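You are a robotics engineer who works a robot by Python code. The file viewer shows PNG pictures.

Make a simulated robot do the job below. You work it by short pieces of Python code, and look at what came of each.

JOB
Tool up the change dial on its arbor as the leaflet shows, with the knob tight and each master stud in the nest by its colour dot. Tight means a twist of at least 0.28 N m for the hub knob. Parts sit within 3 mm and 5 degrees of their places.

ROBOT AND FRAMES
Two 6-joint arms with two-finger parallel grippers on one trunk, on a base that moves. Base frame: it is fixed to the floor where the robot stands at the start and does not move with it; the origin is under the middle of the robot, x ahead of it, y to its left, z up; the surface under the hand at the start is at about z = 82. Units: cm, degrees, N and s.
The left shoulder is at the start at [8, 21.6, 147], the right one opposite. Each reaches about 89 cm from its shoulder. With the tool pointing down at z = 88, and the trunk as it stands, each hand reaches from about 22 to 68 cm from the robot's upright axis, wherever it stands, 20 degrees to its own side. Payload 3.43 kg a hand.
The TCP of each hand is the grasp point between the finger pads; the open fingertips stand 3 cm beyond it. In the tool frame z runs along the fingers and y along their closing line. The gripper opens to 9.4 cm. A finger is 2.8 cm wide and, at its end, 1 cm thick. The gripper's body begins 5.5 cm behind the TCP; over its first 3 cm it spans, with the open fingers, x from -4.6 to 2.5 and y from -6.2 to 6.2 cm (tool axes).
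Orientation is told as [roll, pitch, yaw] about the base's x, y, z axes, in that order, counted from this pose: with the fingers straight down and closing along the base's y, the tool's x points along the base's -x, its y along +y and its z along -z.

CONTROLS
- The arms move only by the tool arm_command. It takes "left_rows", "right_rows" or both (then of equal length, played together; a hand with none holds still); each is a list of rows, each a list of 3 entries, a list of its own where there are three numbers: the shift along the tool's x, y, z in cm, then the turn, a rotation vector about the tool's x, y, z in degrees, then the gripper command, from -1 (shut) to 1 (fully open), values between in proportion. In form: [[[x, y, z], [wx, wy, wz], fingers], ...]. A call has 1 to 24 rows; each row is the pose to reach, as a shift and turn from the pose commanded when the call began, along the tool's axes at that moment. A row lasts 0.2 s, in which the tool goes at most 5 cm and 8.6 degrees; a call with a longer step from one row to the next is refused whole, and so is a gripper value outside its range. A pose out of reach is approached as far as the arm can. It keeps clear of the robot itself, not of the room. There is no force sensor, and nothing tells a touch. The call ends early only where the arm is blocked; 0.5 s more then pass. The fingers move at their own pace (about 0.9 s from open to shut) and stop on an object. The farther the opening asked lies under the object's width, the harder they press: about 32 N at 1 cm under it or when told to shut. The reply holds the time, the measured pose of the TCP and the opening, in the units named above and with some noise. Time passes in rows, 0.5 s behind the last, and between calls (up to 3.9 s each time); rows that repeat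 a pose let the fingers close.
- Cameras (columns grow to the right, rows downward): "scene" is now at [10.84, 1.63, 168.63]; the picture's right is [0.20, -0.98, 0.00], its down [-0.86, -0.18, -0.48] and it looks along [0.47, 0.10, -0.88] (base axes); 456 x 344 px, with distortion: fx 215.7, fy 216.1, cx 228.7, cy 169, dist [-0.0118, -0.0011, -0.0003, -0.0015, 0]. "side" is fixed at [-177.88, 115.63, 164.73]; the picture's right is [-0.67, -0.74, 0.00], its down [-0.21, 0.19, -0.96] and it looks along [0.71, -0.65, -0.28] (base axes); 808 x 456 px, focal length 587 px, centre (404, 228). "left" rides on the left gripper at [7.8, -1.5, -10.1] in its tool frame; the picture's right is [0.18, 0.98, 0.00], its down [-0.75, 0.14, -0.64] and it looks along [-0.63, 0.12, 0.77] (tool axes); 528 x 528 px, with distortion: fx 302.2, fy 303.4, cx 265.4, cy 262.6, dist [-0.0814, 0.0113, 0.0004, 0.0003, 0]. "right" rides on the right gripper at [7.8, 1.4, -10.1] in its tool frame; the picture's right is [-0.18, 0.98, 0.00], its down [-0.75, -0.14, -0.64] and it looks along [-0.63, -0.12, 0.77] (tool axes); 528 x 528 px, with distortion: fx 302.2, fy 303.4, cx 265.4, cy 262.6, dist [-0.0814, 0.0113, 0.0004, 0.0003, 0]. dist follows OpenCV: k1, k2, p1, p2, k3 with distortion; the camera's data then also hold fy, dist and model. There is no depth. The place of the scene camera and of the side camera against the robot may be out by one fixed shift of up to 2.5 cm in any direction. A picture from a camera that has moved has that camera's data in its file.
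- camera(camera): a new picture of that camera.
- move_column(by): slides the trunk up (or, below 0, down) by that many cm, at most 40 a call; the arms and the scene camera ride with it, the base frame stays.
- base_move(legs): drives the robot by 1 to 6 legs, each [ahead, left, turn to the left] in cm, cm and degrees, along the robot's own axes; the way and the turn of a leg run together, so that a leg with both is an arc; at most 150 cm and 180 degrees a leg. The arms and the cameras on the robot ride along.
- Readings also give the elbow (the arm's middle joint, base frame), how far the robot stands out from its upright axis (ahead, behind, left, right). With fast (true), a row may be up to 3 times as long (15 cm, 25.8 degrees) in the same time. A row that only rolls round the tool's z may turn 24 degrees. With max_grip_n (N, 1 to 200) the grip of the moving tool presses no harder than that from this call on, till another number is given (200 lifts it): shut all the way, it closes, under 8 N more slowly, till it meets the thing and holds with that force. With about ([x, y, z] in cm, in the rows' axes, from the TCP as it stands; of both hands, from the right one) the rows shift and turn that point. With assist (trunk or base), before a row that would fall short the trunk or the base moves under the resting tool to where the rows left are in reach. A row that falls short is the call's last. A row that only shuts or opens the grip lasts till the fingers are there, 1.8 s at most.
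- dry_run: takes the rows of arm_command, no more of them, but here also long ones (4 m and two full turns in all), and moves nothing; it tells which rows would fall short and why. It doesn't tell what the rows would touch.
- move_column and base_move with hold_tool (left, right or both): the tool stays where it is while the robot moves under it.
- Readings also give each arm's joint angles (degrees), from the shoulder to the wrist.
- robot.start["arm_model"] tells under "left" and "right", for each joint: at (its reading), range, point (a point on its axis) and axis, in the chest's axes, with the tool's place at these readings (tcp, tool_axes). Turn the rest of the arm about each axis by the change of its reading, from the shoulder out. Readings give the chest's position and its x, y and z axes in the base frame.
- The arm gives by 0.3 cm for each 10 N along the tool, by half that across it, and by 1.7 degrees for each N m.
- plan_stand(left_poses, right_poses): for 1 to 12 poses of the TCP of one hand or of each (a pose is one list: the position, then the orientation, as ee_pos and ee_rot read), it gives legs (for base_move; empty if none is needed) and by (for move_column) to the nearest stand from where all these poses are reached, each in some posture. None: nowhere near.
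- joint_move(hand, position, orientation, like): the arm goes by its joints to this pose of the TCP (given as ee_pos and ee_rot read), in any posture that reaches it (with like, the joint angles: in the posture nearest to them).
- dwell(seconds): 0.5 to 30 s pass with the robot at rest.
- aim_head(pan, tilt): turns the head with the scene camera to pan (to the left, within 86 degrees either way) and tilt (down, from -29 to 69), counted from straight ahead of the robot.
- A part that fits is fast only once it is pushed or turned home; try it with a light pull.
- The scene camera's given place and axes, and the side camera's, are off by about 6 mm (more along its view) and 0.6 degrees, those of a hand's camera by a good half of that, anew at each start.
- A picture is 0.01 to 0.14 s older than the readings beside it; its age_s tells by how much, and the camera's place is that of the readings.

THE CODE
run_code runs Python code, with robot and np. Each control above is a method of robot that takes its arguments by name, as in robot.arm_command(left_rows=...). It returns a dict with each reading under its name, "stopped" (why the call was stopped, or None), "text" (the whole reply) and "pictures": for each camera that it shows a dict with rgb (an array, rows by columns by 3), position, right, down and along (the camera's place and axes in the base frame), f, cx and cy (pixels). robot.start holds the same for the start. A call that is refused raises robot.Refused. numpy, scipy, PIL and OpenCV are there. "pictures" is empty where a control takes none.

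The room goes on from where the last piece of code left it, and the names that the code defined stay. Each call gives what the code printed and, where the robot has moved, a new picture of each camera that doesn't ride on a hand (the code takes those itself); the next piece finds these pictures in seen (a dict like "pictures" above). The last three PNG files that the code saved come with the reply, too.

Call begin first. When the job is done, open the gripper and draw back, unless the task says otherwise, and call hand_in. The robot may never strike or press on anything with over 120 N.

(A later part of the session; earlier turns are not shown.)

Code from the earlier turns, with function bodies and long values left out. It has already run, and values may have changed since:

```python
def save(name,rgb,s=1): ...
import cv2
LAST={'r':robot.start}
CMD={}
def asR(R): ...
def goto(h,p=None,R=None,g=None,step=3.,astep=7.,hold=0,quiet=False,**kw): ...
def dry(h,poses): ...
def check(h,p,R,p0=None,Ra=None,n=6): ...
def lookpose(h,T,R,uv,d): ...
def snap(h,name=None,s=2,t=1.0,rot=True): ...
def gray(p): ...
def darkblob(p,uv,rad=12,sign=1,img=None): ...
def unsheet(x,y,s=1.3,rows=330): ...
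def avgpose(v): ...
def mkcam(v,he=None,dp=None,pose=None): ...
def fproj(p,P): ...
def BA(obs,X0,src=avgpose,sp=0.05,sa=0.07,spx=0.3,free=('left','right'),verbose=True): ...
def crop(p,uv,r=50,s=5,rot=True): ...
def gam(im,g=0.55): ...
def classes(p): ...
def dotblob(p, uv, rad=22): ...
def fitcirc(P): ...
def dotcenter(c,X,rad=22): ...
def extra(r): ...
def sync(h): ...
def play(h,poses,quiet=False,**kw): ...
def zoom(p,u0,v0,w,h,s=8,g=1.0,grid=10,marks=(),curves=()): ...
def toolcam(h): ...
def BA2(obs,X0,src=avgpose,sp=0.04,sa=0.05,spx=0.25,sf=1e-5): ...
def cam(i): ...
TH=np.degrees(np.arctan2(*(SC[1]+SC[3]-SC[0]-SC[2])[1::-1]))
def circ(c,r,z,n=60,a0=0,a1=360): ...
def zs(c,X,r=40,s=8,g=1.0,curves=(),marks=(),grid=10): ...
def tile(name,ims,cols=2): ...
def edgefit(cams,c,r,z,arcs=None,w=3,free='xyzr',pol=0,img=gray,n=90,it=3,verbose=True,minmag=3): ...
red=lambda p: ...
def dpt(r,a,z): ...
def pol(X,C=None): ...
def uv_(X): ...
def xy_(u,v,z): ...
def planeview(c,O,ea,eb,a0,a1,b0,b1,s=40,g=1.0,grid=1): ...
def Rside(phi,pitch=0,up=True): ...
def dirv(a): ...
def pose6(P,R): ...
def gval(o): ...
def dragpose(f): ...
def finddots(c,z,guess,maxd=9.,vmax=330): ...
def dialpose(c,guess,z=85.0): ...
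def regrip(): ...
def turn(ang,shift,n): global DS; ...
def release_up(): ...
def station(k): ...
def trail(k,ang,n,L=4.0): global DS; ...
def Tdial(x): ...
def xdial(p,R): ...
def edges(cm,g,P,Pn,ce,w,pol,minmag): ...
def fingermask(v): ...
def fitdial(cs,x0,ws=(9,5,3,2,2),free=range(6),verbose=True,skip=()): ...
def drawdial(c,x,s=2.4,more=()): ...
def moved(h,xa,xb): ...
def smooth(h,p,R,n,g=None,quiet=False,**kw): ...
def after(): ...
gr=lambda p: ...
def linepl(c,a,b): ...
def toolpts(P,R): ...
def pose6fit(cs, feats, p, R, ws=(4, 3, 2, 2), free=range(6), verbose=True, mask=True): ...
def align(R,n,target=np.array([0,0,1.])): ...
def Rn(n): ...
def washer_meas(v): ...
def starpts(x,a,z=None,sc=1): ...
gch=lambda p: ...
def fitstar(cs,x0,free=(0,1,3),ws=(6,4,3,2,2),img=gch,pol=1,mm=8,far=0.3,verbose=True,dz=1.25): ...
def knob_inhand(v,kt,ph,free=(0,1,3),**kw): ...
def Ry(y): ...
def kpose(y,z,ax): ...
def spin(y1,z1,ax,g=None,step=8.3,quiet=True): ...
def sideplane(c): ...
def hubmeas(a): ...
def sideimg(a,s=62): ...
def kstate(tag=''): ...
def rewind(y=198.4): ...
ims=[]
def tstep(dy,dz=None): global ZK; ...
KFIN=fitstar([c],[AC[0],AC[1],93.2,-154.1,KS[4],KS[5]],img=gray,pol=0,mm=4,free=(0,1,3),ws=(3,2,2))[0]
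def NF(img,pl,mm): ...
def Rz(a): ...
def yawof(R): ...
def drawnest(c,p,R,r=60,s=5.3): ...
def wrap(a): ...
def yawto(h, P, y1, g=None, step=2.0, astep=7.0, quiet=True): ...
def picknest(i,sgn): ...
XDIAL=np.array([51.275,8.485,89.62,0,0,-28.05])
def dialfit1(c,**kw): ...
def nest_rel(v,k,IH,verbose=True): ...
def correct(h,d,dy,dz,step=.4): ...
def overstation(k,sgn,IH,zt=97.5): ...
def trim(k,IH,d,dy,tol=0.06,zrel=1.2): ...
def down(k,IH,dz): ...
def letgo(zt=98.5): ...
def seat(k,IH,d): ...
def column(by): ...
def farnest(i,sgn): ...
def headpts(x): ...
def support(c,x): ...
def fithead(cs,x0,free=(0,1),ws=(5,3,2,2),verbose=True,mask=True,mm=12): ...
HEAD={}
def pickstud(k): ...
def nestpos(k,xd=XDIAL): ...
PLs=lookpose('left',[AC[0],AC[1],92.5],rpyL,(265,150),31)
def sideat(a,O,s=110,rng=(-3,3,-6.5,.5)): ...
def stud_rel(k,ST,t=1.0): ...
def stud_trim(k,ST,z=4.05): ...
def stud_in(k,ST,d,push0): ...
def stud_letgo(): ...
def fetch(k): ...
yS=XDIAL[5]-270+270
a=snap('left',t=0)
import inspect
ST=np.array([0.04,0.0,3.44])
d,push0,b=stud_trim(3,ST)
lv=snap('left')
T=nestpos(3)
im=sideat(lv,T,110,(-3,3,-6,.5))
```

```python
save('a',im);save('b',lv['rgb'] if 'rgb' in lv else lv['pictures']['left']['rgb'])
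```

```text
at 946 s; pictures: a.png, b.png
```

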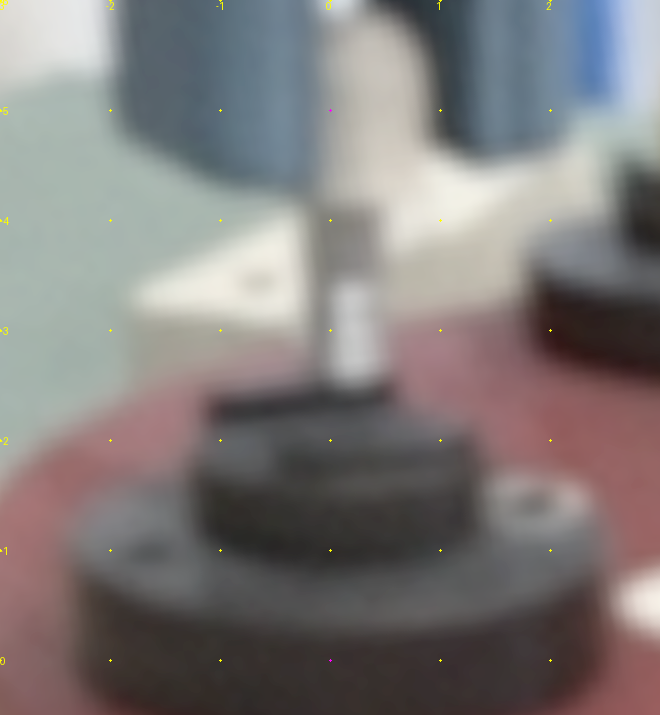

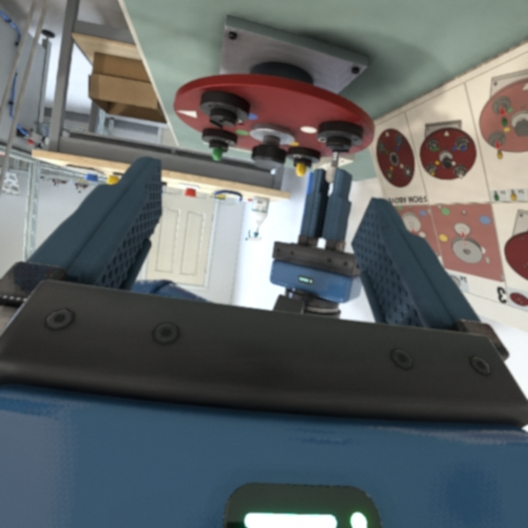

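```python
goto('right',CMD['right'][0]+0.04*np.array([0.778,0.628,0]),quiet=True)
d,push=stud_in(3,ST,d,push0)
```

```text
dial [ 51.219   8.522  89.719 -28.125] rel [0.053 0.024 3.393] nest fit [-0.009  0.002] push 0.04 open 1.32
dial [ 51.271   8.533  89.637 -28.192] rel [ 0.053 -0.013  2.642] nest fit [-0.024  0.035] push -0.15 open 1.32
dial [ 51.25    8.472  89.582 -28.132] rel [ 0.033 -0.005  2.254] nest fit [-0.028  0.024] push -0.15 open 1.32
dial [ 51.282   8.553  89.604 -28.178] rel [0.034 0.003 2.047] nest fit [-0.039  0.016] push -0.03 open 1.32
dial [ 51.251   8.482  89.526 -28.187] rel [0.033 0.003 1.869] nest fit [-0.046  0.028] push -0.13 open 1.32
at 955 s; pictures: scene, side, a.png
```

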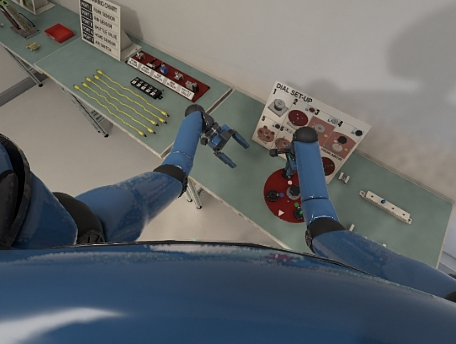

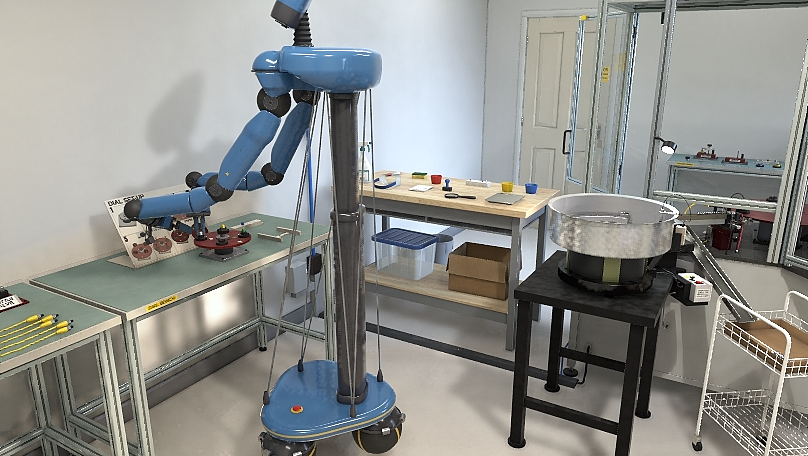

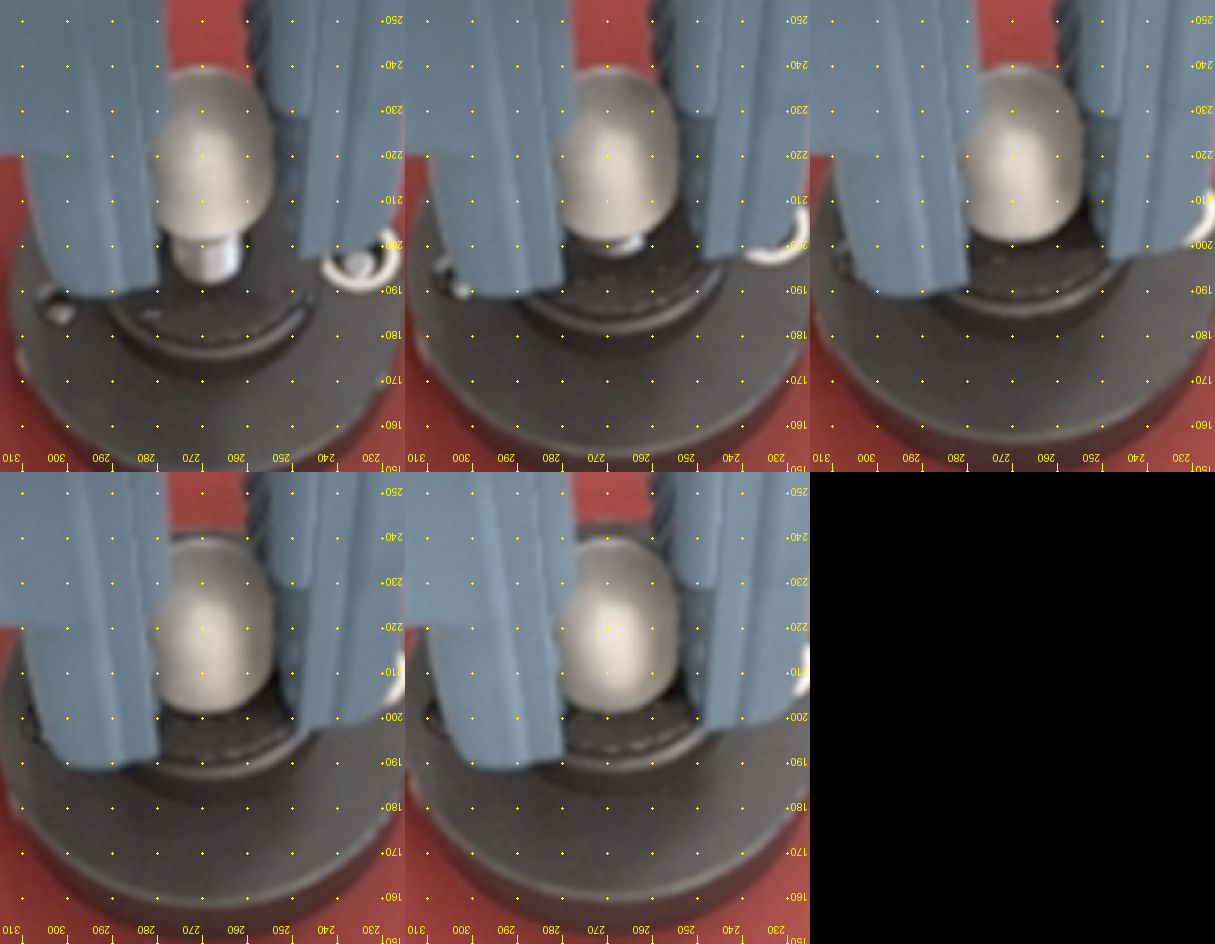

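```python
goto('right',CMD['right'][0]-[0,0,.17],step=.1,quiet=True);d,push,b=stud_rel(3,ST,.5)
goto('right',CMD['right'][0]-[0,0,.1],step=.1,quiet=True);d,push,b=stud_rel(3,ST,.5)
lv=snap('left');save('a',sideat(lv,T,110,(-3,3,-6,.5)))
```

```text
dial [ 51.21    8.458  89.544 -28.131] rel [0.039 0.004 1.854] nest fit [-0.042  0.018] push 0.04 open 1.32
dial [ 51.249   8.499  89.612 -28.162] rel [0.037 0.006 1.854] nest fit [-0.041  0.022] push 0.21 open 1.32
e [-0.777 -0.63   0.   ]
at 958 s; pictures: scene, side, a.png
```

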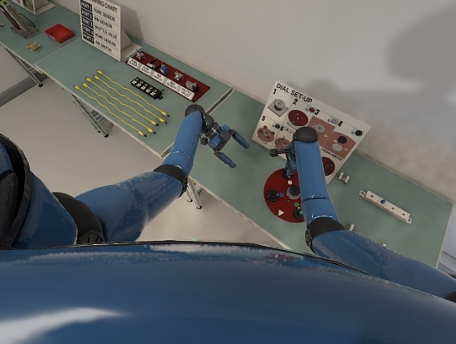

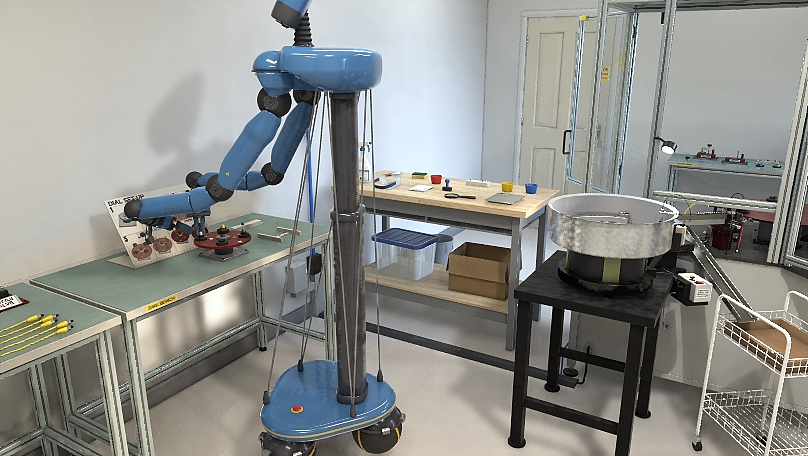

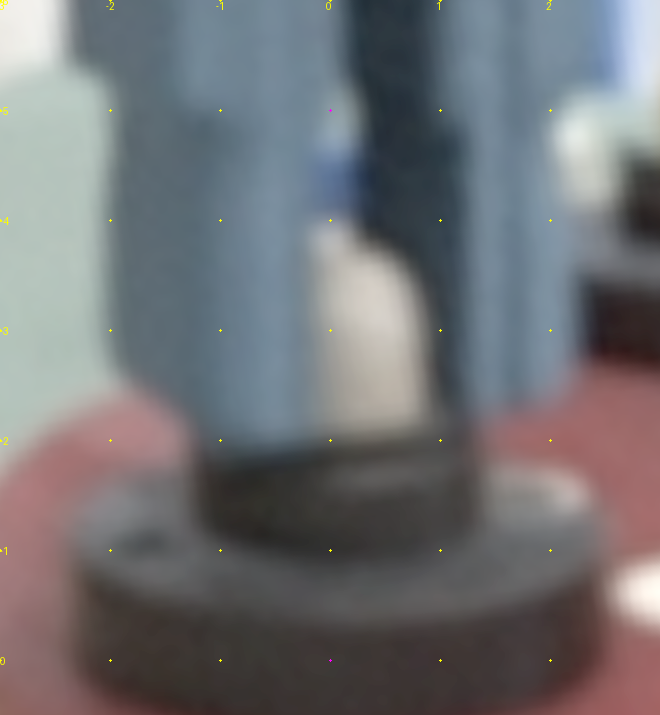

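```python
stud_letgo()
lv=snap('left');save('a',sideat(lv,T,110,(-3,3,-5,.5)))
r=LAST['r'];print({k:v for k,v in r.items() if k not in('pictures','text')})
```

```text
e [-0.778 -0.628  0.   ]
{'stopped': None, 'time': 962.4, 'left_ee_pos': [39.58, 32.46, 101.6], 'left_ee_rot': [0.2, -58.1, -68.1], 'left_opening': 9.32, 'left_joint angles': [4.9, 29.2, 0.0, 52.6, 53.3, -106.0, -110.9], 'left_elbow': [12.1, 25.92, 120.62], 'right_ee_pos': [55.36, 16.28, 98.97], 'right_ee_rot': [-0.3, -0.3, -27.8], 'right_opening': 3.44, 'right_joint angles': [-10.7, 19.5, 0.0, 80.3, -0.4, -100.1, 80.5], 'right_elbow': [35.79, -8.77, 117.61], 'trunk travel left (down, up)': [-83.8, 0.2], 'robot x, y, heading': [6.22, -10.83, 41.6], 'stands out': [65.0, 38.8, 35.4, 36.6], 'chest position': [6.13, -10.62, 150.6], 'chest axes': [[0.7438, 0.6684, -0.0003], [-0.6684, 0.7438, 0.0], [0.0002, 0.0002, 1.0]], 'head pan, tilt': [11.7, 61.5]}
at 962 s; pictures: scene, side, a.png
```

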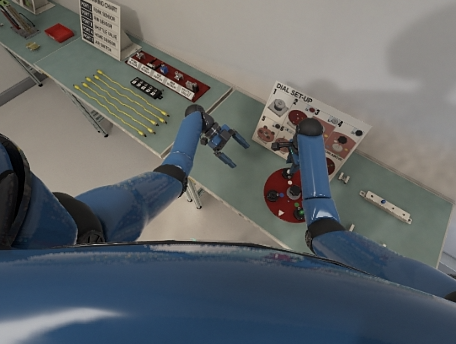

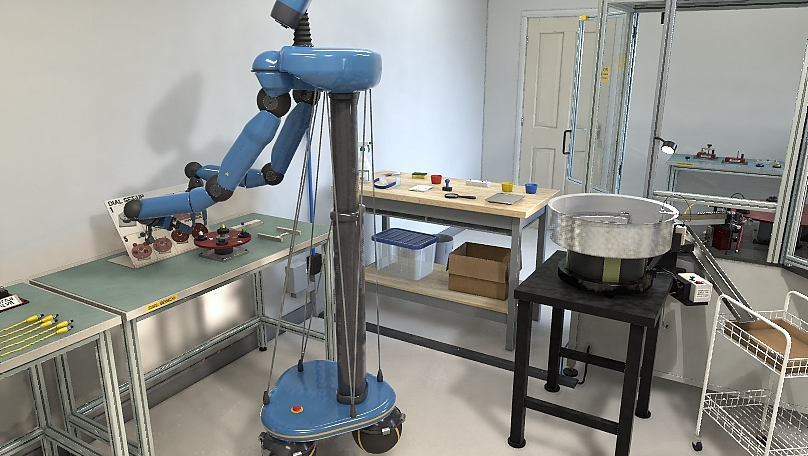

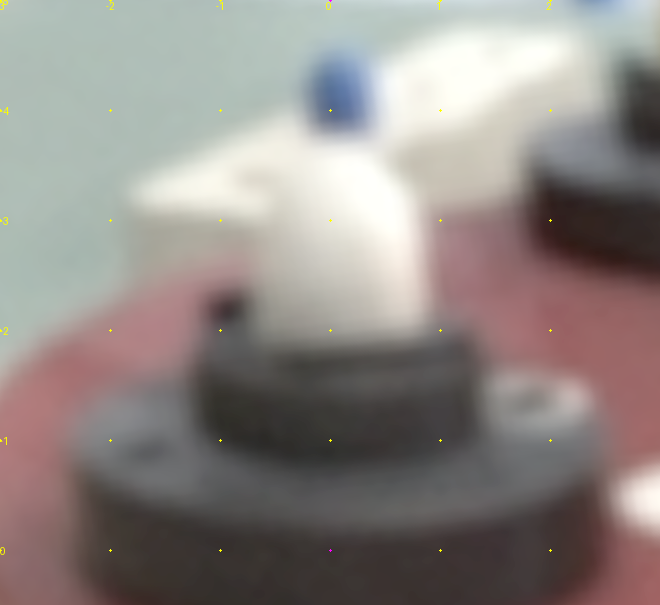

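```python
print(check('left',np.array([36,32,105.]),asR([0,-40,-15])),check('left',np.array([27,38,103.]),asR([0,-30,10])))
T2=nestpos(2);print(T2,HEAD[2])
for yS in (61.95,-28.05,-118.05,20):
    for z in(5.3,7.6,9.9):
        print(yS,z,check('right',T2+[0,0,z],Ry(yS)))
```

```text
(array([  2. ,   0.8,   0. , 107.1,  33.5, -85.4, -54.8]), 0, 11.5) (array([ 11. ,  -4.8,   0. , 113.3,  20. , -85.8, -40.4]), 0, 11.6)
[43.509 12.623 89.62 ] [ 81.77  -16.556  84.16    0.728   0.8     0.83 ]
61.95 5.3 (array([-21.4,   3.7,   0. ,  94.2,  -0. , -97.9,   1.4]), 0, 15.0)
61.95 7.6 (array([ -21.4,    3.9,    0. ,   98.1,   -0. , -102. ,    1.4]), 0, 12.9)
61.95 9.9 (array([ -21.4,    4.4,    0. ,  101.7,   -0. , -106.1,    1.4]), 0, 8.9)
-28.05 5.3 (array([-21.4,   3.7,   0. ,  94.2,  -0. , -97.9,  91.4]), 0, 15.0)
-28.05 7.6 (array([ -21.4,    3.9,    0. ,   98.1,   -0. , -102. ,   91.4]), 0, 12.9)
-28.05 9.9 (array([ -21.4,    4.4,    0. ,  101.7,   -0. , -106.1,   91.4]), 0, 8.9)
-118.05 5.3 (array([-21.4,   3.7,   0. ,  94.3,  -0. , -97.9, 181.4]), 0, -9.4)
-118.05 7.6 (array([ -21.4,    3.9,    0. ,   98.1,   -0. , -102. ,  181.4]), 0, -9.4)
-118.05 9.9 (array([ -21.4,    4.4,    0. ,  101.7,   -0. , -106.1,  181.4]), 0, -9.4)
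20 5.3 (array([-21.4,   3.7,   0. ,  94.2,  -0. , -97.9,  43.4]), 0, 15.0)
20 7.6 (array([ -21.4,    3.9,    0. ,   98.1,   -0. , -102. ,   43.4]), 0, 12.9)
20 9.9 (array([ -21.4,    4.4,    0. ,  101.7,   -0. , -106.1,   43.4]), 0, 8.9)
at 962 s; pictures: none, as the robot has not moved
```

```python
goto('left',[36,32,105],[0,-40,-15],step=1.5,astep=5,quiet=True)
goto('left',[27,38,103],[0,-30,10],step=1.5,astep=5)
yawto('right',xy_(60,-25,99),TH+15,step=1.5)
yawto('right',xy_(66,-34,93.5),TH,step=1.5);column(-10)
print(LAST['r']['chest position'])
```

```text
left t 967.3 pos [ 27.04  38.09 102.96] rot [0.1, -30.3, 10.0] open 9.32 err [ 0.04  0.09 -0.04] aerr [ 0.14 -0.28  0.05] q [11.1, -4.7, 0.0, 113.1, 20.1, -85.6, -40.6] stopped None
left err after column [ 0.06  0.21 -0.12]
right err after column [-0.201 -0.055  0.01 ]
[6.16, -10.56, 140.84]
at 976 s; pictures: scene, side
```

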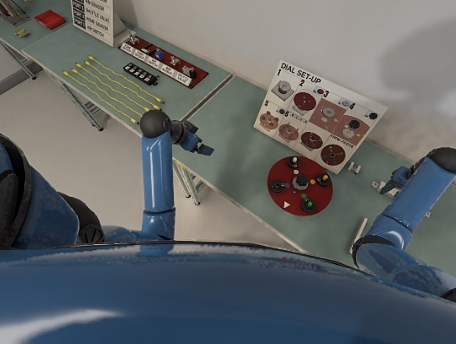

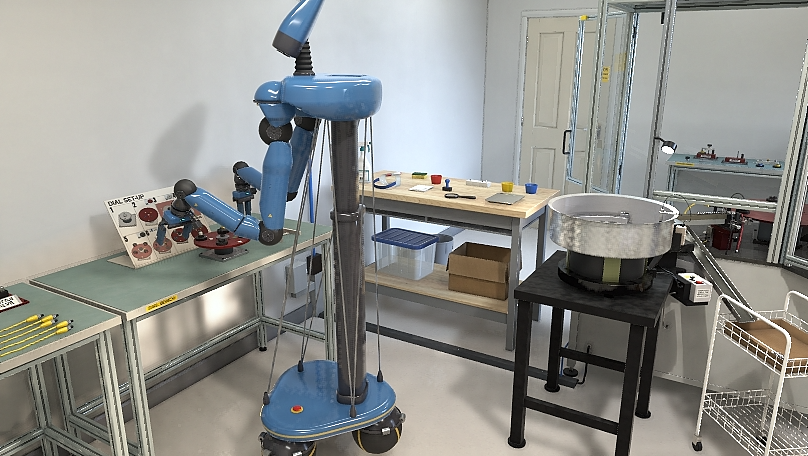

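```python
x=HEAD[2];print(check('right',[x[0],x[1],87.54],Ry(TH)),check('right',[x[0],x[1],92.5],Ry(TH)))
ST,v=pickstud(2);print(ST,v['open'])
```

```text
(array([ 37. ,  35.3,   0. ,  51.7,  -0. , -87. , -11.8]), 0, 10.3) (array([ 37. ,  34.3,   0. ,  62.3,  -0. , -96.6, -11.8]), 0, 8.9)
head [ 81.782 -16.57   84.16    0.728   0.8     0.83 ] [48] 0.22
off [-0.009 -0.015  0.019] d [ 0.012 -0.014]
right t 983.8 pos [ 81.9  -16.6   87.64] rot [-0.3, 0.1, 16.7] open 1.32 err [ 0.124 -0.02   0.09 ] aerr [-0.32  0.01 -0.02] q [36.9, 35.6, 0.0, 51.1, -0.3, -86.8, -11.6] stopped None
head [ 81.887 -16.517  84.16    0.728   0.8     0.83 ] [14] 0.17
in hand [0.055 0.014 3.426]
right t 989.2 pos [ 76.11 -18.3   92.19] rot [-0.3, 0.1, 16.7] open 1.32 err [ 0.081  0.006 -0.06 ] aerr [-0.32  0.01 -0.02] q [38.4, 23.6, 0.0, 79.5, -0.4, -103.2, -13.3] stopped None
[0.055 0.014 3.426] 1.32
at 990 s; pictures: scene, side, a.png
```

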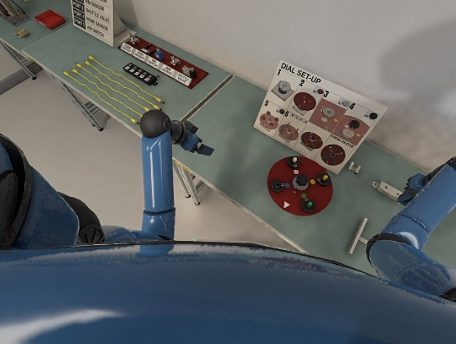

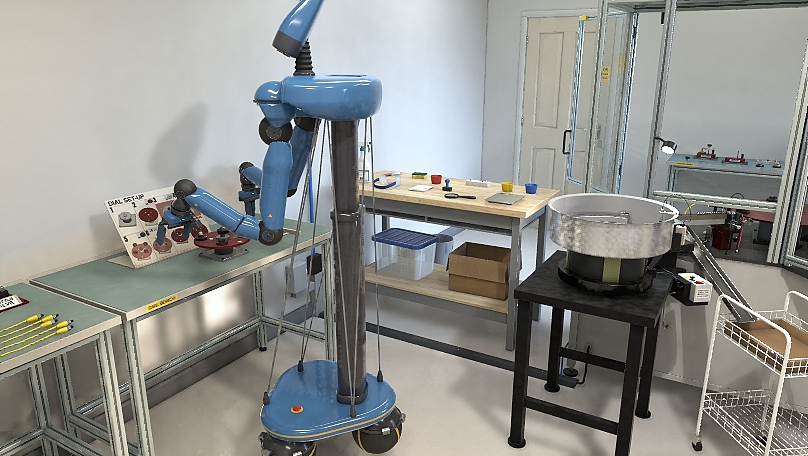

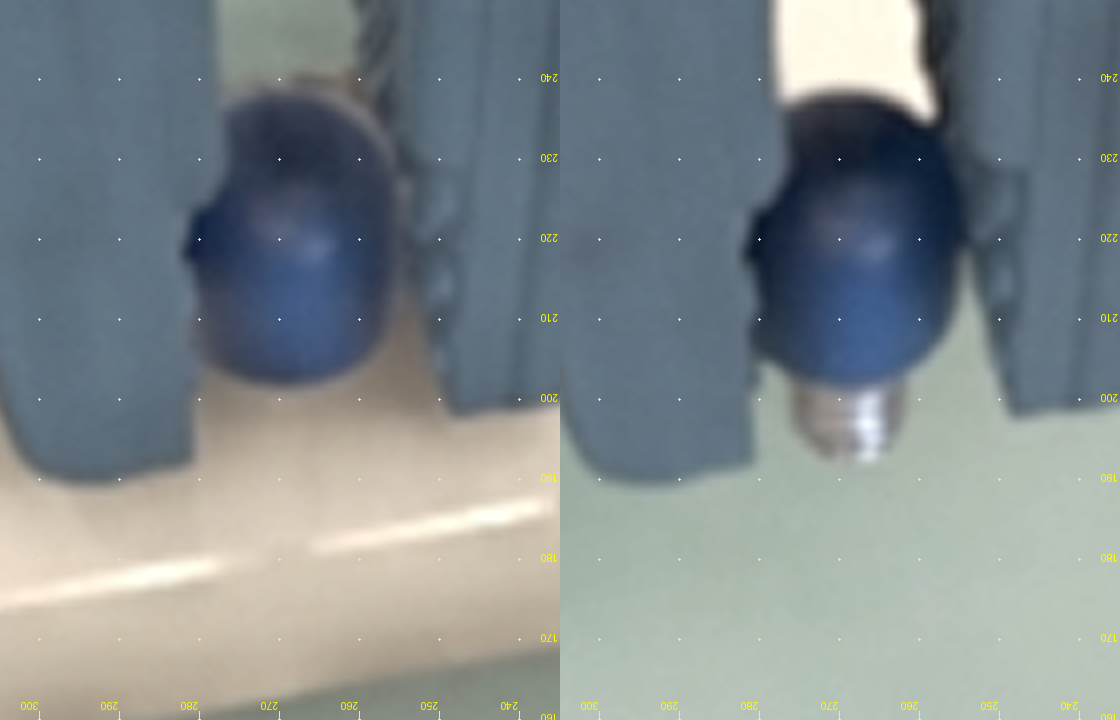

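```python
ST[1]=np.clip(ST[1],-.01,.01)
goto('right',xy_(63,-30,93),step=1.5,quiet=True);column(9)
goto('right',xy_(59,-25,100),step=1.2,quiet=True)
print(LAST['r']['chest position'])
T=nestpos(2);yS=61.95
print(check('right',T+[0,0,10.3],Ry(yS),n=12))
print(dry('right',T+[0,0,10.3],Ry(yS)) if False else '')
print(CMD['right'][0])
```

```text
left err after column [ 0.018 -0.194  0.027]
right err after column [ 0.183 -0.052 -0.14 ]
[6.08, -10.62, 149.29]
(array([ -21.4,    4.9,    0. ,  104.2,   -0. , -109.1,    1.4]), 0, 5.2)

[ 63.698  -6.97  100.   ]
at 997 s; pictures: scene, side
```

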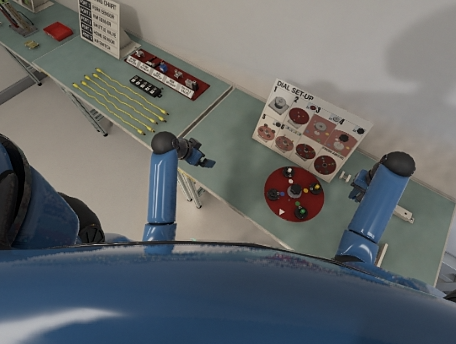

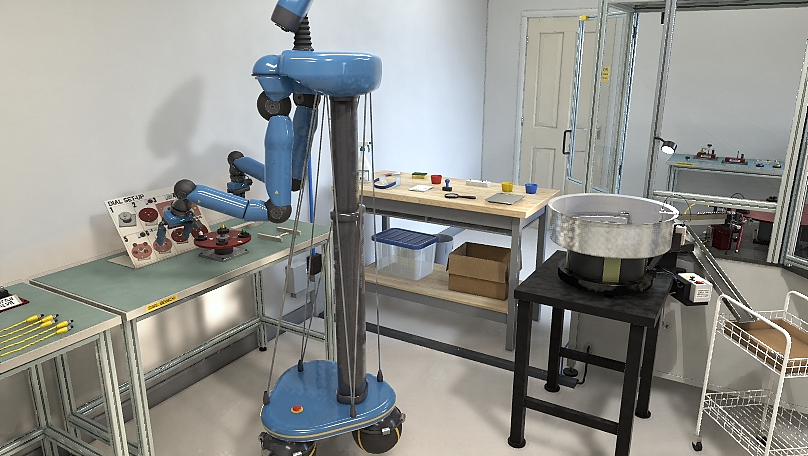

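```python
yawto('right',T+[0,0,10.3],yS,step=1.0,quiet=False)
goto('right',T+[0,0,4.15+ST[2]],step=.6,quiet=True)
d,push0,b=stud_trim(2,ST)
save('a',zoom(b,225,150,90,105,7,0.7,10)[::-1,::-1]);save('b',b['rgb'][::-1,::-1])
```

```text
right t 1003.7 pos [ 43.36  12.76 100.14] rot [0.5, 0.0, 61.9] open 1.31 err [-0.149  0.137  0.22 ] aerr [ 0.24  0.44 -0.05] q [-21.5, 4.9, 0.0, 104.5, 0.5, -109.4, 1.7] stopped None
dial [ 51.215   8.55   89.574 -28.145] rel [-0.026 -0.057  4.333] nest fit [ 0.016 -0.032] push 0.14 open 1.31
dial [ 51.227   8.453  89.6   -28.139] rel [-0.092  0.018  4.091] nest fit [ 0.012 -0.033] push 0.20 open 1.31
dial [ 51.183   8.521  89.629 -28.169] rel [-0.022  0.003  4.047] nest fit [ 0.008 -0.029] push 0.23 open 1.31
at 1009 s; pictures: scene, side, a.png, b.png
```

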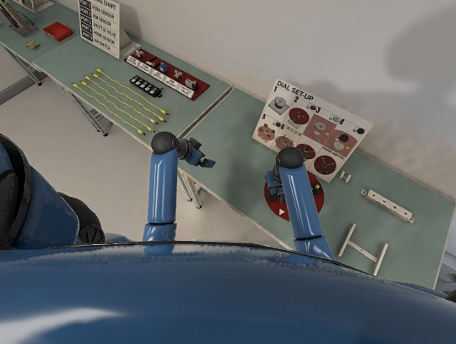

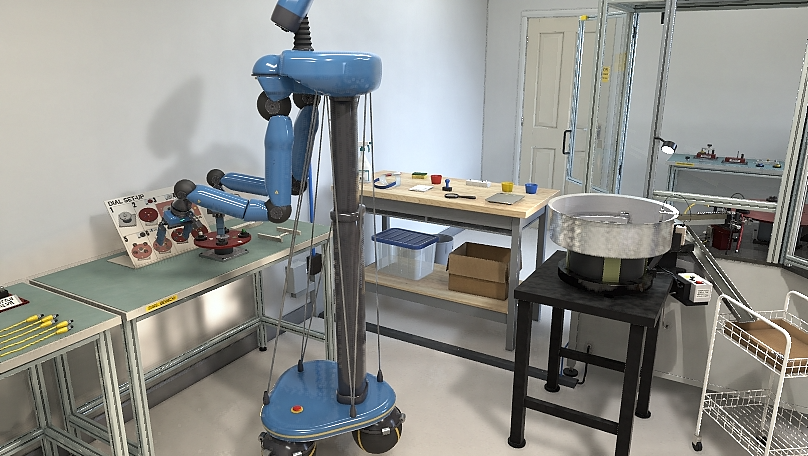

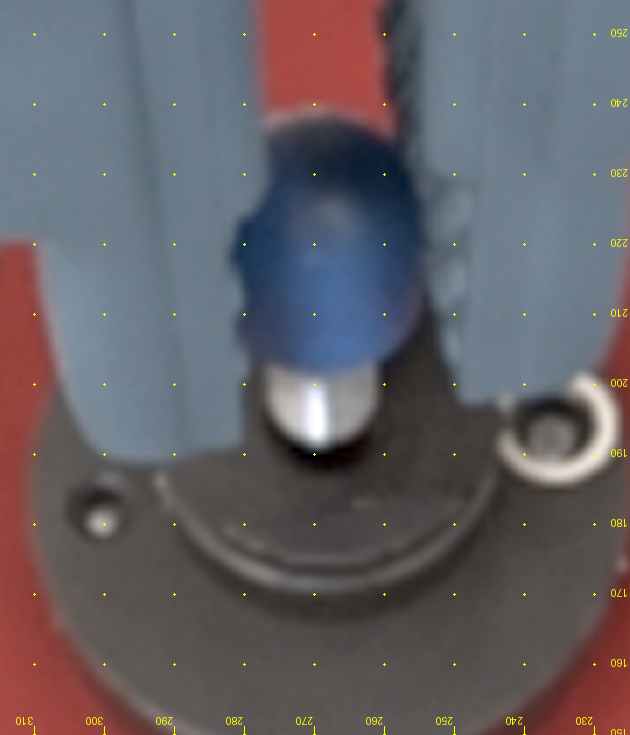

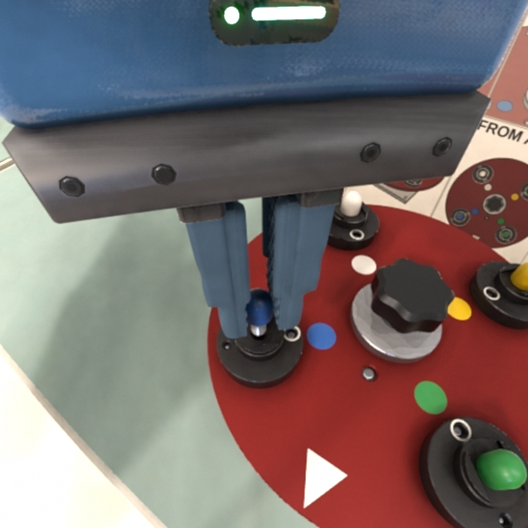

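```python
goto('right',CMD['right'][0]+0.04*dirv(yS)[:3] if len(dirv(yS))==3 else CMD['right'][0],quiet=True)
d,push=stud_in(2,ST,d,push0)
```

```text
dial [ 51.202   8.433  89.604 -28.136] rel [0.022 0.082 3.394] nest fit [ 0.021 -0.033] push 0.25 open 1.31
dial [ 51.264   8.483  89.606 -28.151] rel [0.044 0.081 2.716] nest fit [ 0.002 -0.018] push 0.22 open 1.31
dial [ 51.246   8.452  89.619 -28.096] rel [0.059 0.033 2.192] nest fit [ 0.022 -0.049] push 0.22 open 1.31
dial [ 51.283   8.474  89.572 -28.183] rel [0.047 0.028 1.93 ] nest fit [ 0.009 -0.045] push 0.15 open 1.31
dial [ 51.239   8.485  89.645 -28.132] rel [0.018 0.072 1.865] nest fit [ 0.007 -0.035] push 0.31 open 1.31
at 1018 s; pictures: scene, side, a.png
```

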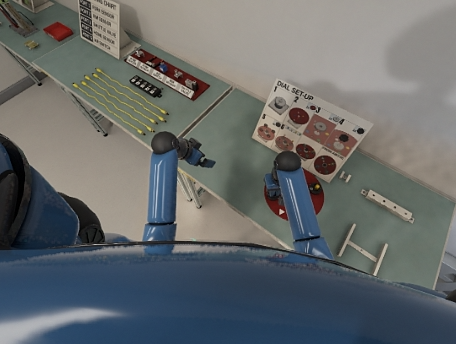

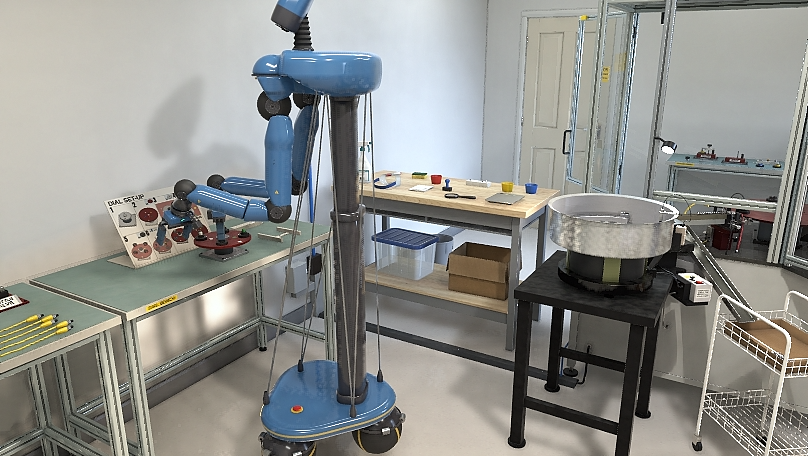

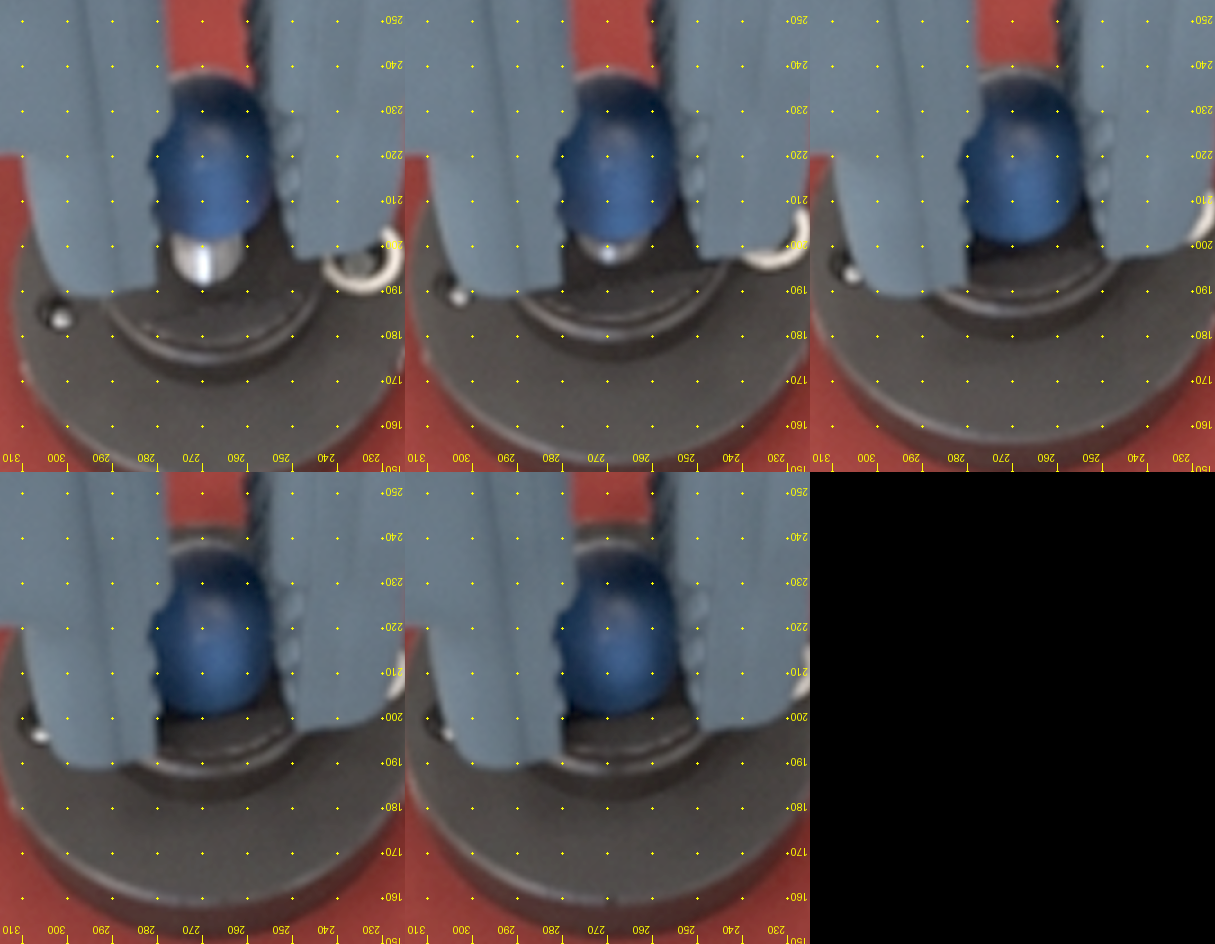

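```python
goto('right',CMD['right'][0]-[0,0,.17],step=.1,quiet=True);d,push,b=stud_rel(2,ST,.5)
stud_letgo()
b=snap('right');save('b',cv2.resize(b['rgb'][::-1,::-1],None,fx=2,fy=2,interpolation=cv2.INTER_CUBIC))
```

```text
dial [ 51.264   8.509  89.675 -28.082] rel [0.016 0.074 1.861] nest fit [ 0.006 -0.039] push 0.51 open 1.31
at 1023 s; pictures: scene, side, b.png
```

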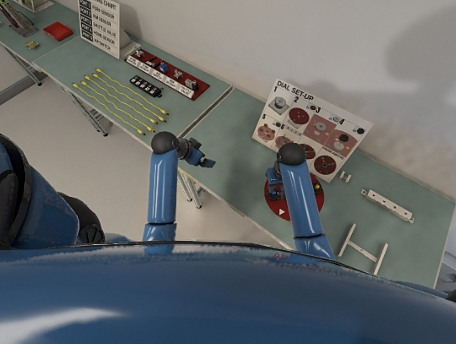

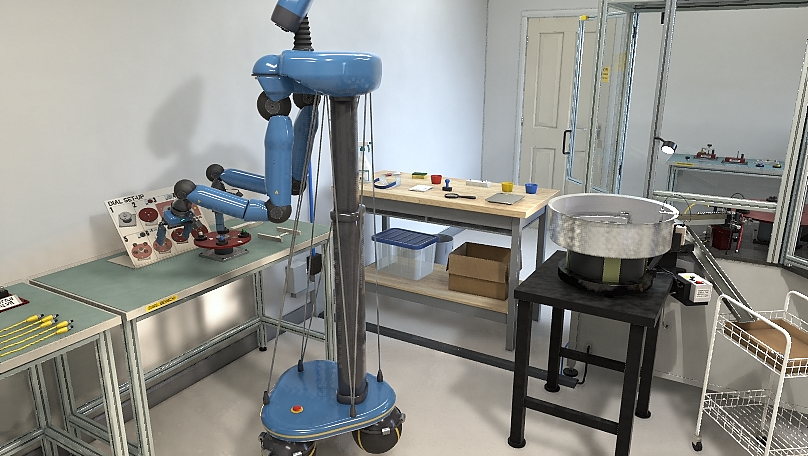

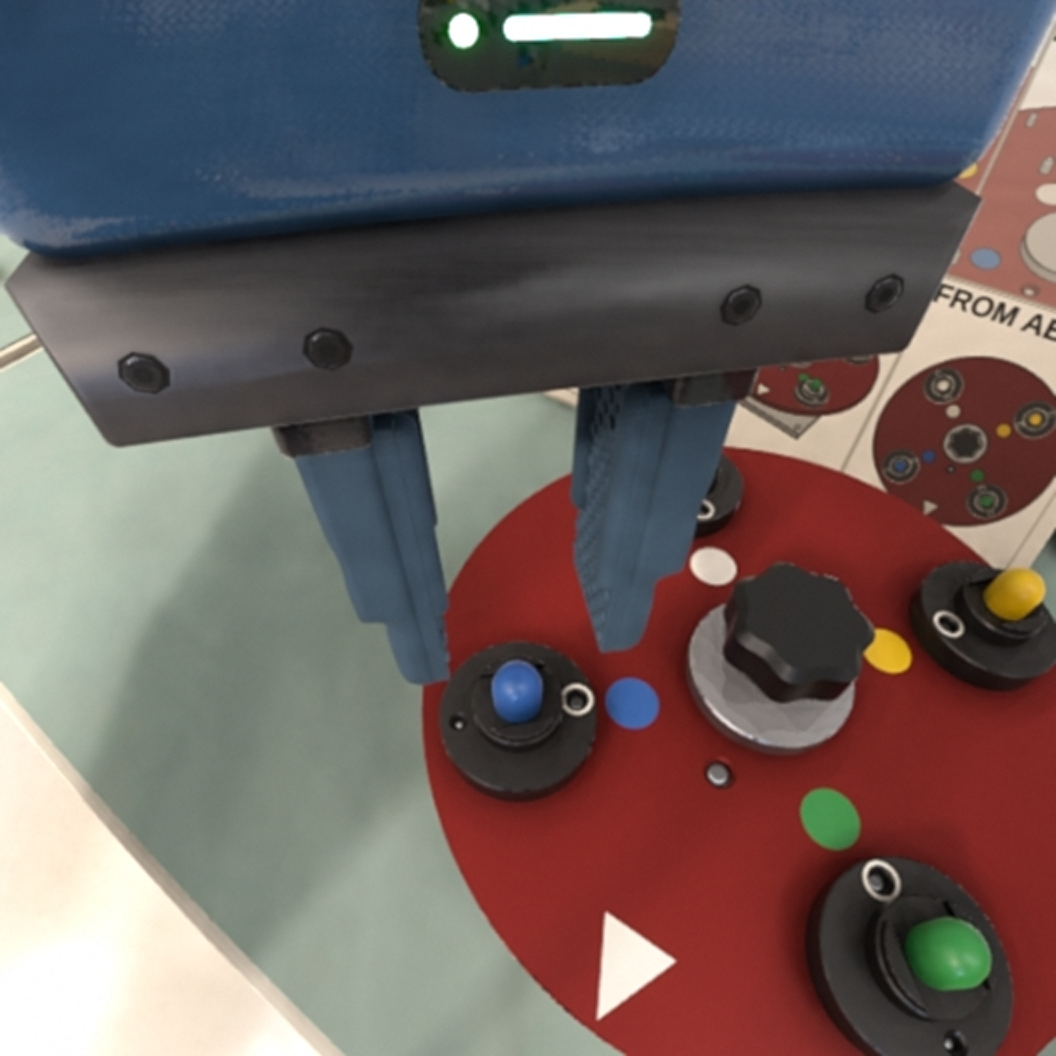

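```python
c=mkcam(b);gray=cv2.cvtColor(b['rgb'],cv2.COLOR_RGB2GRAY).astype(float)
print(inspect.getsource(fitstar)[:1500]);print(KFIN)
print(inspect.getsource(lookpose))
```

```text
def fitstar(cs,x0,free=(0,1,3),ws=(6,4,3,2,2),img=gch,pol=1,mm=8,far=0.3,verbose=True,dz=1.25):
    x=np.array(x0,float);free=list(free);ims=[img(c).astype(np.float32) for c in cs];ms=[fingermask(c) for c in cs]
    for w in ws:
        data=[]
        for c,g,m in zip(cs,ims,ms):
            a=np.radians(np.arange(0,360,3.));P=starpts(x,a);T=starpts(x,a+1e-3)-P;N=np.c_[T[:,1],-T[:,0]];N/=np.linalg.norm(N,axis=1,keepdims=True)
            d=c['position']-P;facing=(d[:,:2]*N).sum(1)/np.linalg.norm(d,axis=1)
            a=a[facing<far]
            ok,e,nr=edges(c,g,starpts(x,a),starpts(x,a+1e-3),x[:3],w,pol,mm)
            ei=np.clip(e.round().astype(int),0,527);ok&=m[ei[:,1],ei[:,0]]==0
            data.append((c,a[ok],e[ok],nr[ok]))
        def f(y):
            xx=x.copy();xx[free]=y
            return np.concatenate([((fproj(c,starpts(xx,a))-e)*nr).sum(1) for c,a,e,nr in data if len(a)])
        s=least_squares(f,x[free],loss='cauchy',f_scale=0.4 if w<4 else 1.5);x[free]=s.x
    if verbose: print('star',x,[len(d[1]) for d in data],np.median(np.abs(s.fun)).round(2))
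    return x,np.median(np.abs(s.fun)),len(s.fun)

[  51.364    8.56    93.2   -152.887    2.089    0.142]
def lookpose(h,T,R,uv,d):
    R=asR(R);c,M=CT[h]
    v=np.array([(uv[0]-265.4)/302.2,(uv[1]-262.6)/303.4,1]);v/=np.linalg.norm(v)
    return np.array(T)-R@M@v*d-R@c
at 1023 s; pictures: none, as the robot has not moved
```

```python
gr=lambda c: cv2.cvtColor(c['rgb'],cv2.COLOR_RGB2GRAY).astype(np.float32)
xk=fitstar([c],KFIN,img=gr,pol=0,mm=4,free=(0,1,3),ws=(3,2,2))
D=np.array([51.275,8.485,90.6])
for rpy in ([0,0,TH],[0,-15,TH],[0,-20,TH+20],[0,-25,TH+15],[0,-10,40]):
    for dist in(28,32):
        P=lookpose('right',D,rpy,(265,120),dist);print(rpy,dist,P.round(1),check('right',P,rpy))
```

```text
star [  51.31     8.457   93.2   -151.884    2.089    0.142] [72] 0.3
[0, 0, np.float64(16.719391050040024)] 28 [ 52.    8.6 107.6] (array([  -7.7,   10.8,    0. ,  110.9,   -0. , -121.7,   32.9]), 0, -6.7)
[0, 0, np.float64(16.719391050040024)] 32 [ 51.    8.5 111.4] (array([  -8.7,   12.7,    0. ,  116.1,   -0. , -128.8,   33.9]), 0, -13.8)
[0, -15, np.float64(16.719391050040024)] 28 [ 47.8   7.3 107.2] (array([ -17.2,   -1.3,    0. ,  123.7,  -10.8, -110.8,   37.6]), 0, 4.2)
[0, -15, np.float64(16.719391050040024)] 32 [ 45.9   7.  110.7] (array([ -20. ,   -0.4,    0. ,  129.7,  -12. , -118.1,   38.5]), 0, -3.1)
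[0, -20, np.float64(36.719391050040024)] 28 [ 47.2   5.4 106.8] (array([ -14.2,   -9.1,    0. ,  129.7,   -6.7, -101.6,   17. ]), 0, 8.2)
[0, -20, np.float64(36.719391050040024)] 32 [ 45.3   4.2 110.1] (array([ -16.3,   -9.6,    0. ,  136.9,   -7.6, -108.4,   18. ]), 0, 6.5)
[0, -25, np.float64(31.719391050040024)] 28 [ 45.8   5.  106.3] (array([-19.4, -13.6,   0. , 131.4, -12.1, -95.6,  26. ]), 0, 9.1)
[0, -25, np.float64(31.719391050040024)] 32 [ 43.5   3.8 109.4] (array([ -22.9,  -14.8,    0. ,  138.4,  -13.7, -101.9,   27.8]), 0, 8.1)
[0, -10, 40] 28 [ 49.6   7.  107.4] (array([ -10. ,    1.4,    0. ,  121.9,   -2.3, -113.5,   10.9]), 0, 1.5)
[0, -10, 40] 32 [ 48.2   6.1 111.1] (array([ -11. ,    2.2,    0. ,  128.5,   -2.6, -120.9,   11.4]), 0, -5.9)
at 1023 s; pictures: none, as the robot has not moved
```

```python
goto('right',CMD['right'][0]+[0,0,2.0],step=1,quiet=True)
rpy=[0,-20,TH+20];P=lookpose('right',D,rpy,(265,110),29)
goto('right',[45,9,104.5],[0,-12,50],g=1,step=1,astep=4,quiet=True)
goto('right',P,rpy,step=1,astep=4)
b=snap('right',t=1.0);c=mkcam(b)
xk=fitstar([c],KFIN,img=gr,pol=0,mm=4,free=(0,1,3),ws=(3,2,2))
xd=dialfit1(c,verbose=False,free=[0,1,2,5]);print(xd)
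save('b',cv2.resize(b['rgb'][::-1,::-1],None,fx=2,fy=2,interpolation=cv2.INTER_CUBIC))
```

```text
right t 1027.2 pos [ 47.25   5.33 108.29] rot [0.3, -19.8, 36.4] open 9.4 err [-0.098 -0.005  0.236] aerr [ 0.11  0.33 -0.22] q [-13.9, -8.0, 0.0, 131.9, -6.4, -104.9, 16.6] stopped None
star [  51.275    8.522   93.2   -153.183    2.089    0.142] [77] 0.37
[ 51.231   8.485  89.628   0.      0.    -28.078]
at 1028 s; pictures: scene, side, b.png
```

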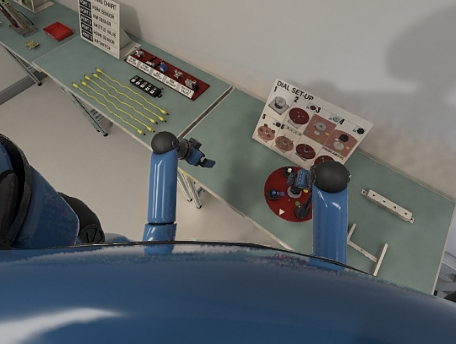

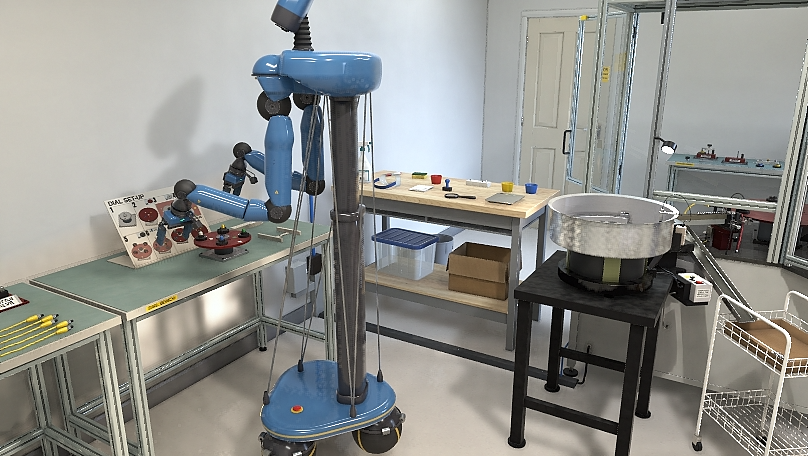

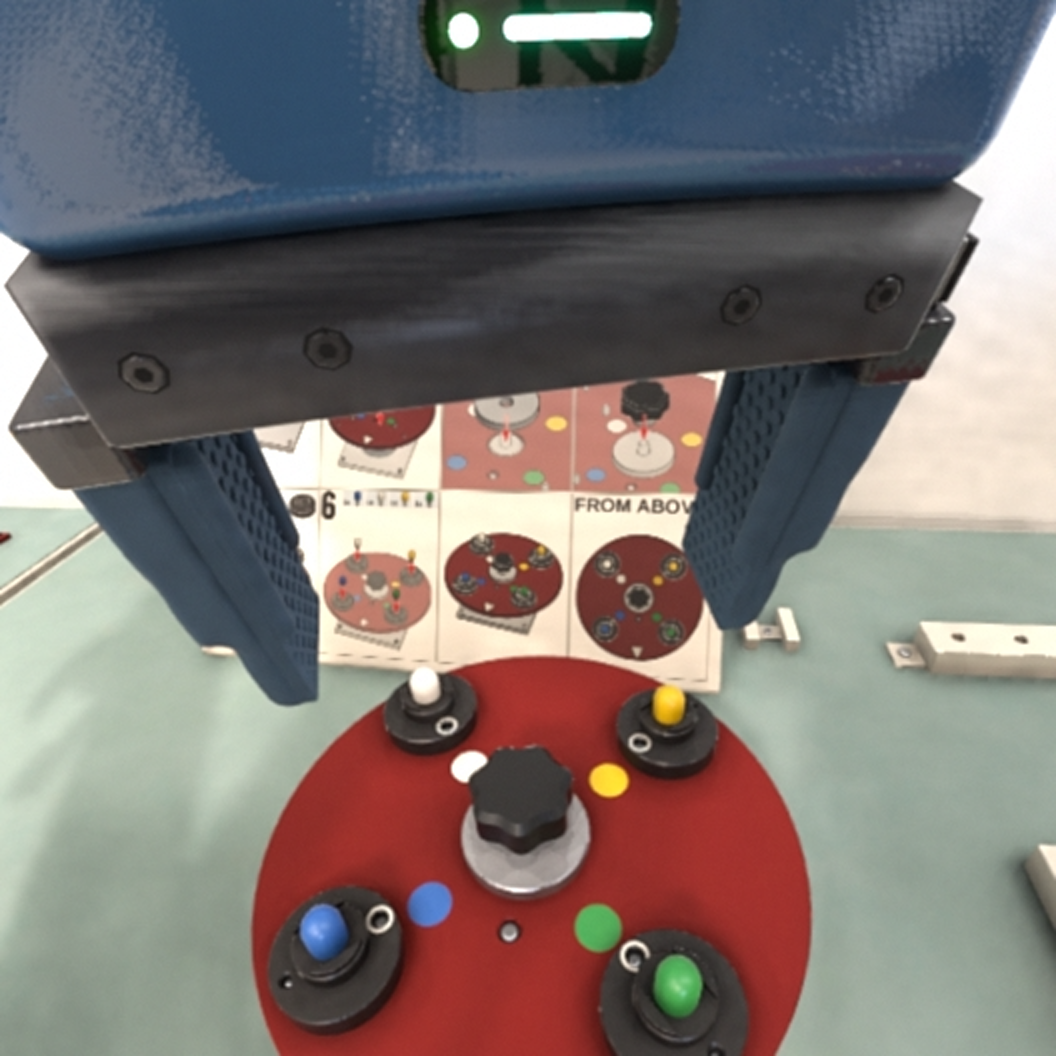

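```python
PR=np.array([46,-14,108.]);print(check('right',PR,[0,-25,30]))
q,e,m=check('right',PR,[0,-25,30])
assert e<.05 and m>2
goto('right',PR,[0,-25,30],step=1.5,astep=4)
goto('left',[36,32,105],[0,-40,-15],step=1.2,astep=4,quiet=True)
goto('left',[39.537,32.464,101.734],[0,-58,-68],step=1,astep=4)
lv=snap('left',t=1.0)
ims=[sideat(lv,nestpos(k),90,(-3,3,-4.5,.8)) for k in range(4)]
tile('a',ims,2)
save('b',cv2.resize(lv['rgb'][:264,130:420][::-1,::-1],None,fx=4,fy=4,interpolation=cv2.INTER_CUBIC))
```

```text
(array([ 27.7, -36.2,   0. , 148.4,   6.6, -88. , -14.5]), 0, -1.4)
Traceback (most recent call last):
  File "code121", line 3, in <module>
    assert e<.05 and m>2
           ^^^^^^^^^^^^^
AssertionError
at 1028 s; pictures: none, as the robot has not moved
```

```python
for PR,rp in [([56,-14,106],[0,-25,30]),([55,-18,106],[0,-25,20]),([58,-18,105],[0,-25,20]),([52,-22,106],[0,-25,5])]:
    print(PR,uv_(np.array(PR)),check('right',np.array(PR,float),rp))
```

```text
[56, -14, 106] [ 49.61 -29.52 106.  ] (array([ 34. , -18.4,   0. , 134.6,   9.1, -92.8, -19.7]), 0, 10.7)
[55, -18, 106] [ 47.5  -33.06 106.  ] (array([ 40.7, -21.6,   0. , 136.9,   7.8, -91.4, -17. ]), 0, 8.5)
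[58, -18, 105] [ 50.37 -33.92 105.  ] (array([ 40.9, -17. ,   0. , 131.6,   7.9, -90.8, -17.2]), 0, 11.4)
[52, -22, 106] [ 43.47 -36.03 106.  ] (array([ 46.6, -28.1,   0. , 140.8,   4. , -88. ,  -8.9]), 0, 5.2)
at 1028 s; pictures: none, as the robot has not moved
```

```python
goto('right',[55,-18,106],[0,-25,20],step=1.5,astep=4)
goto('left',[36,32,105],[0,-40,-15],step=1.2,astep=4,quiet=True)
goto('left',[39.537,32.464,101.734],[0,-58,-68],step=1,astep=4)
lv=snap('left',t=1.0)
ims=[sideat(lv,nestpos(k),90,(-3,3,-4.5,.8)) for k in range(4)]
tile('a',ims,2)
save('b',cv2.resize(lv['rgb'][:264,130:420][::-1,::-1],None,fx=4,fy=4,interpolation=cv2.INTER_CUBIC))
```

```text
TEXT ["right hand out of reach, approached as far as the arm can: row 13 (row 13: the arm would meet the robot's body; short by 1.0 cm and 1.0 degrees)"]
STOPPED None
right t 1031.3 pos [ 52.88 -11.65 106.71] rot [0.1, -23.6, 24.8] open 9.4 err [-2.12  6.35  0.71] aerr [-0.45  1.33  4.84] q [23.8, -21.8, 0.0, 138.8, 2.8, -93.6, -6.0] stopped None
Traceback (most recent call last):
  File "code123", line 1, in <module>
    goto('right',[55,-18,106],[0,-25,20],step=1.5,astep=4)
    ~~~~^^^^^^^^^^^^^^^^^^^^^^^^^^^^^^^^^^^^^^^^^^^^^^^^^^
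  File "code3", line 43, in goto
    return play(h,poses+[poses[-1]]*hold,quiet,**kw)
  File "code21", line 17, in play
    print('STOPPED',r['stopped']); status(h); settle(0.5); sync(h); raise RuntimeError('stopped')
                                                                    ^^^^^^^^^^^^^^^^^^^^^^^^^^^^^
RuntimeError: stopped
at 1032 s; pictures: scene, side
```

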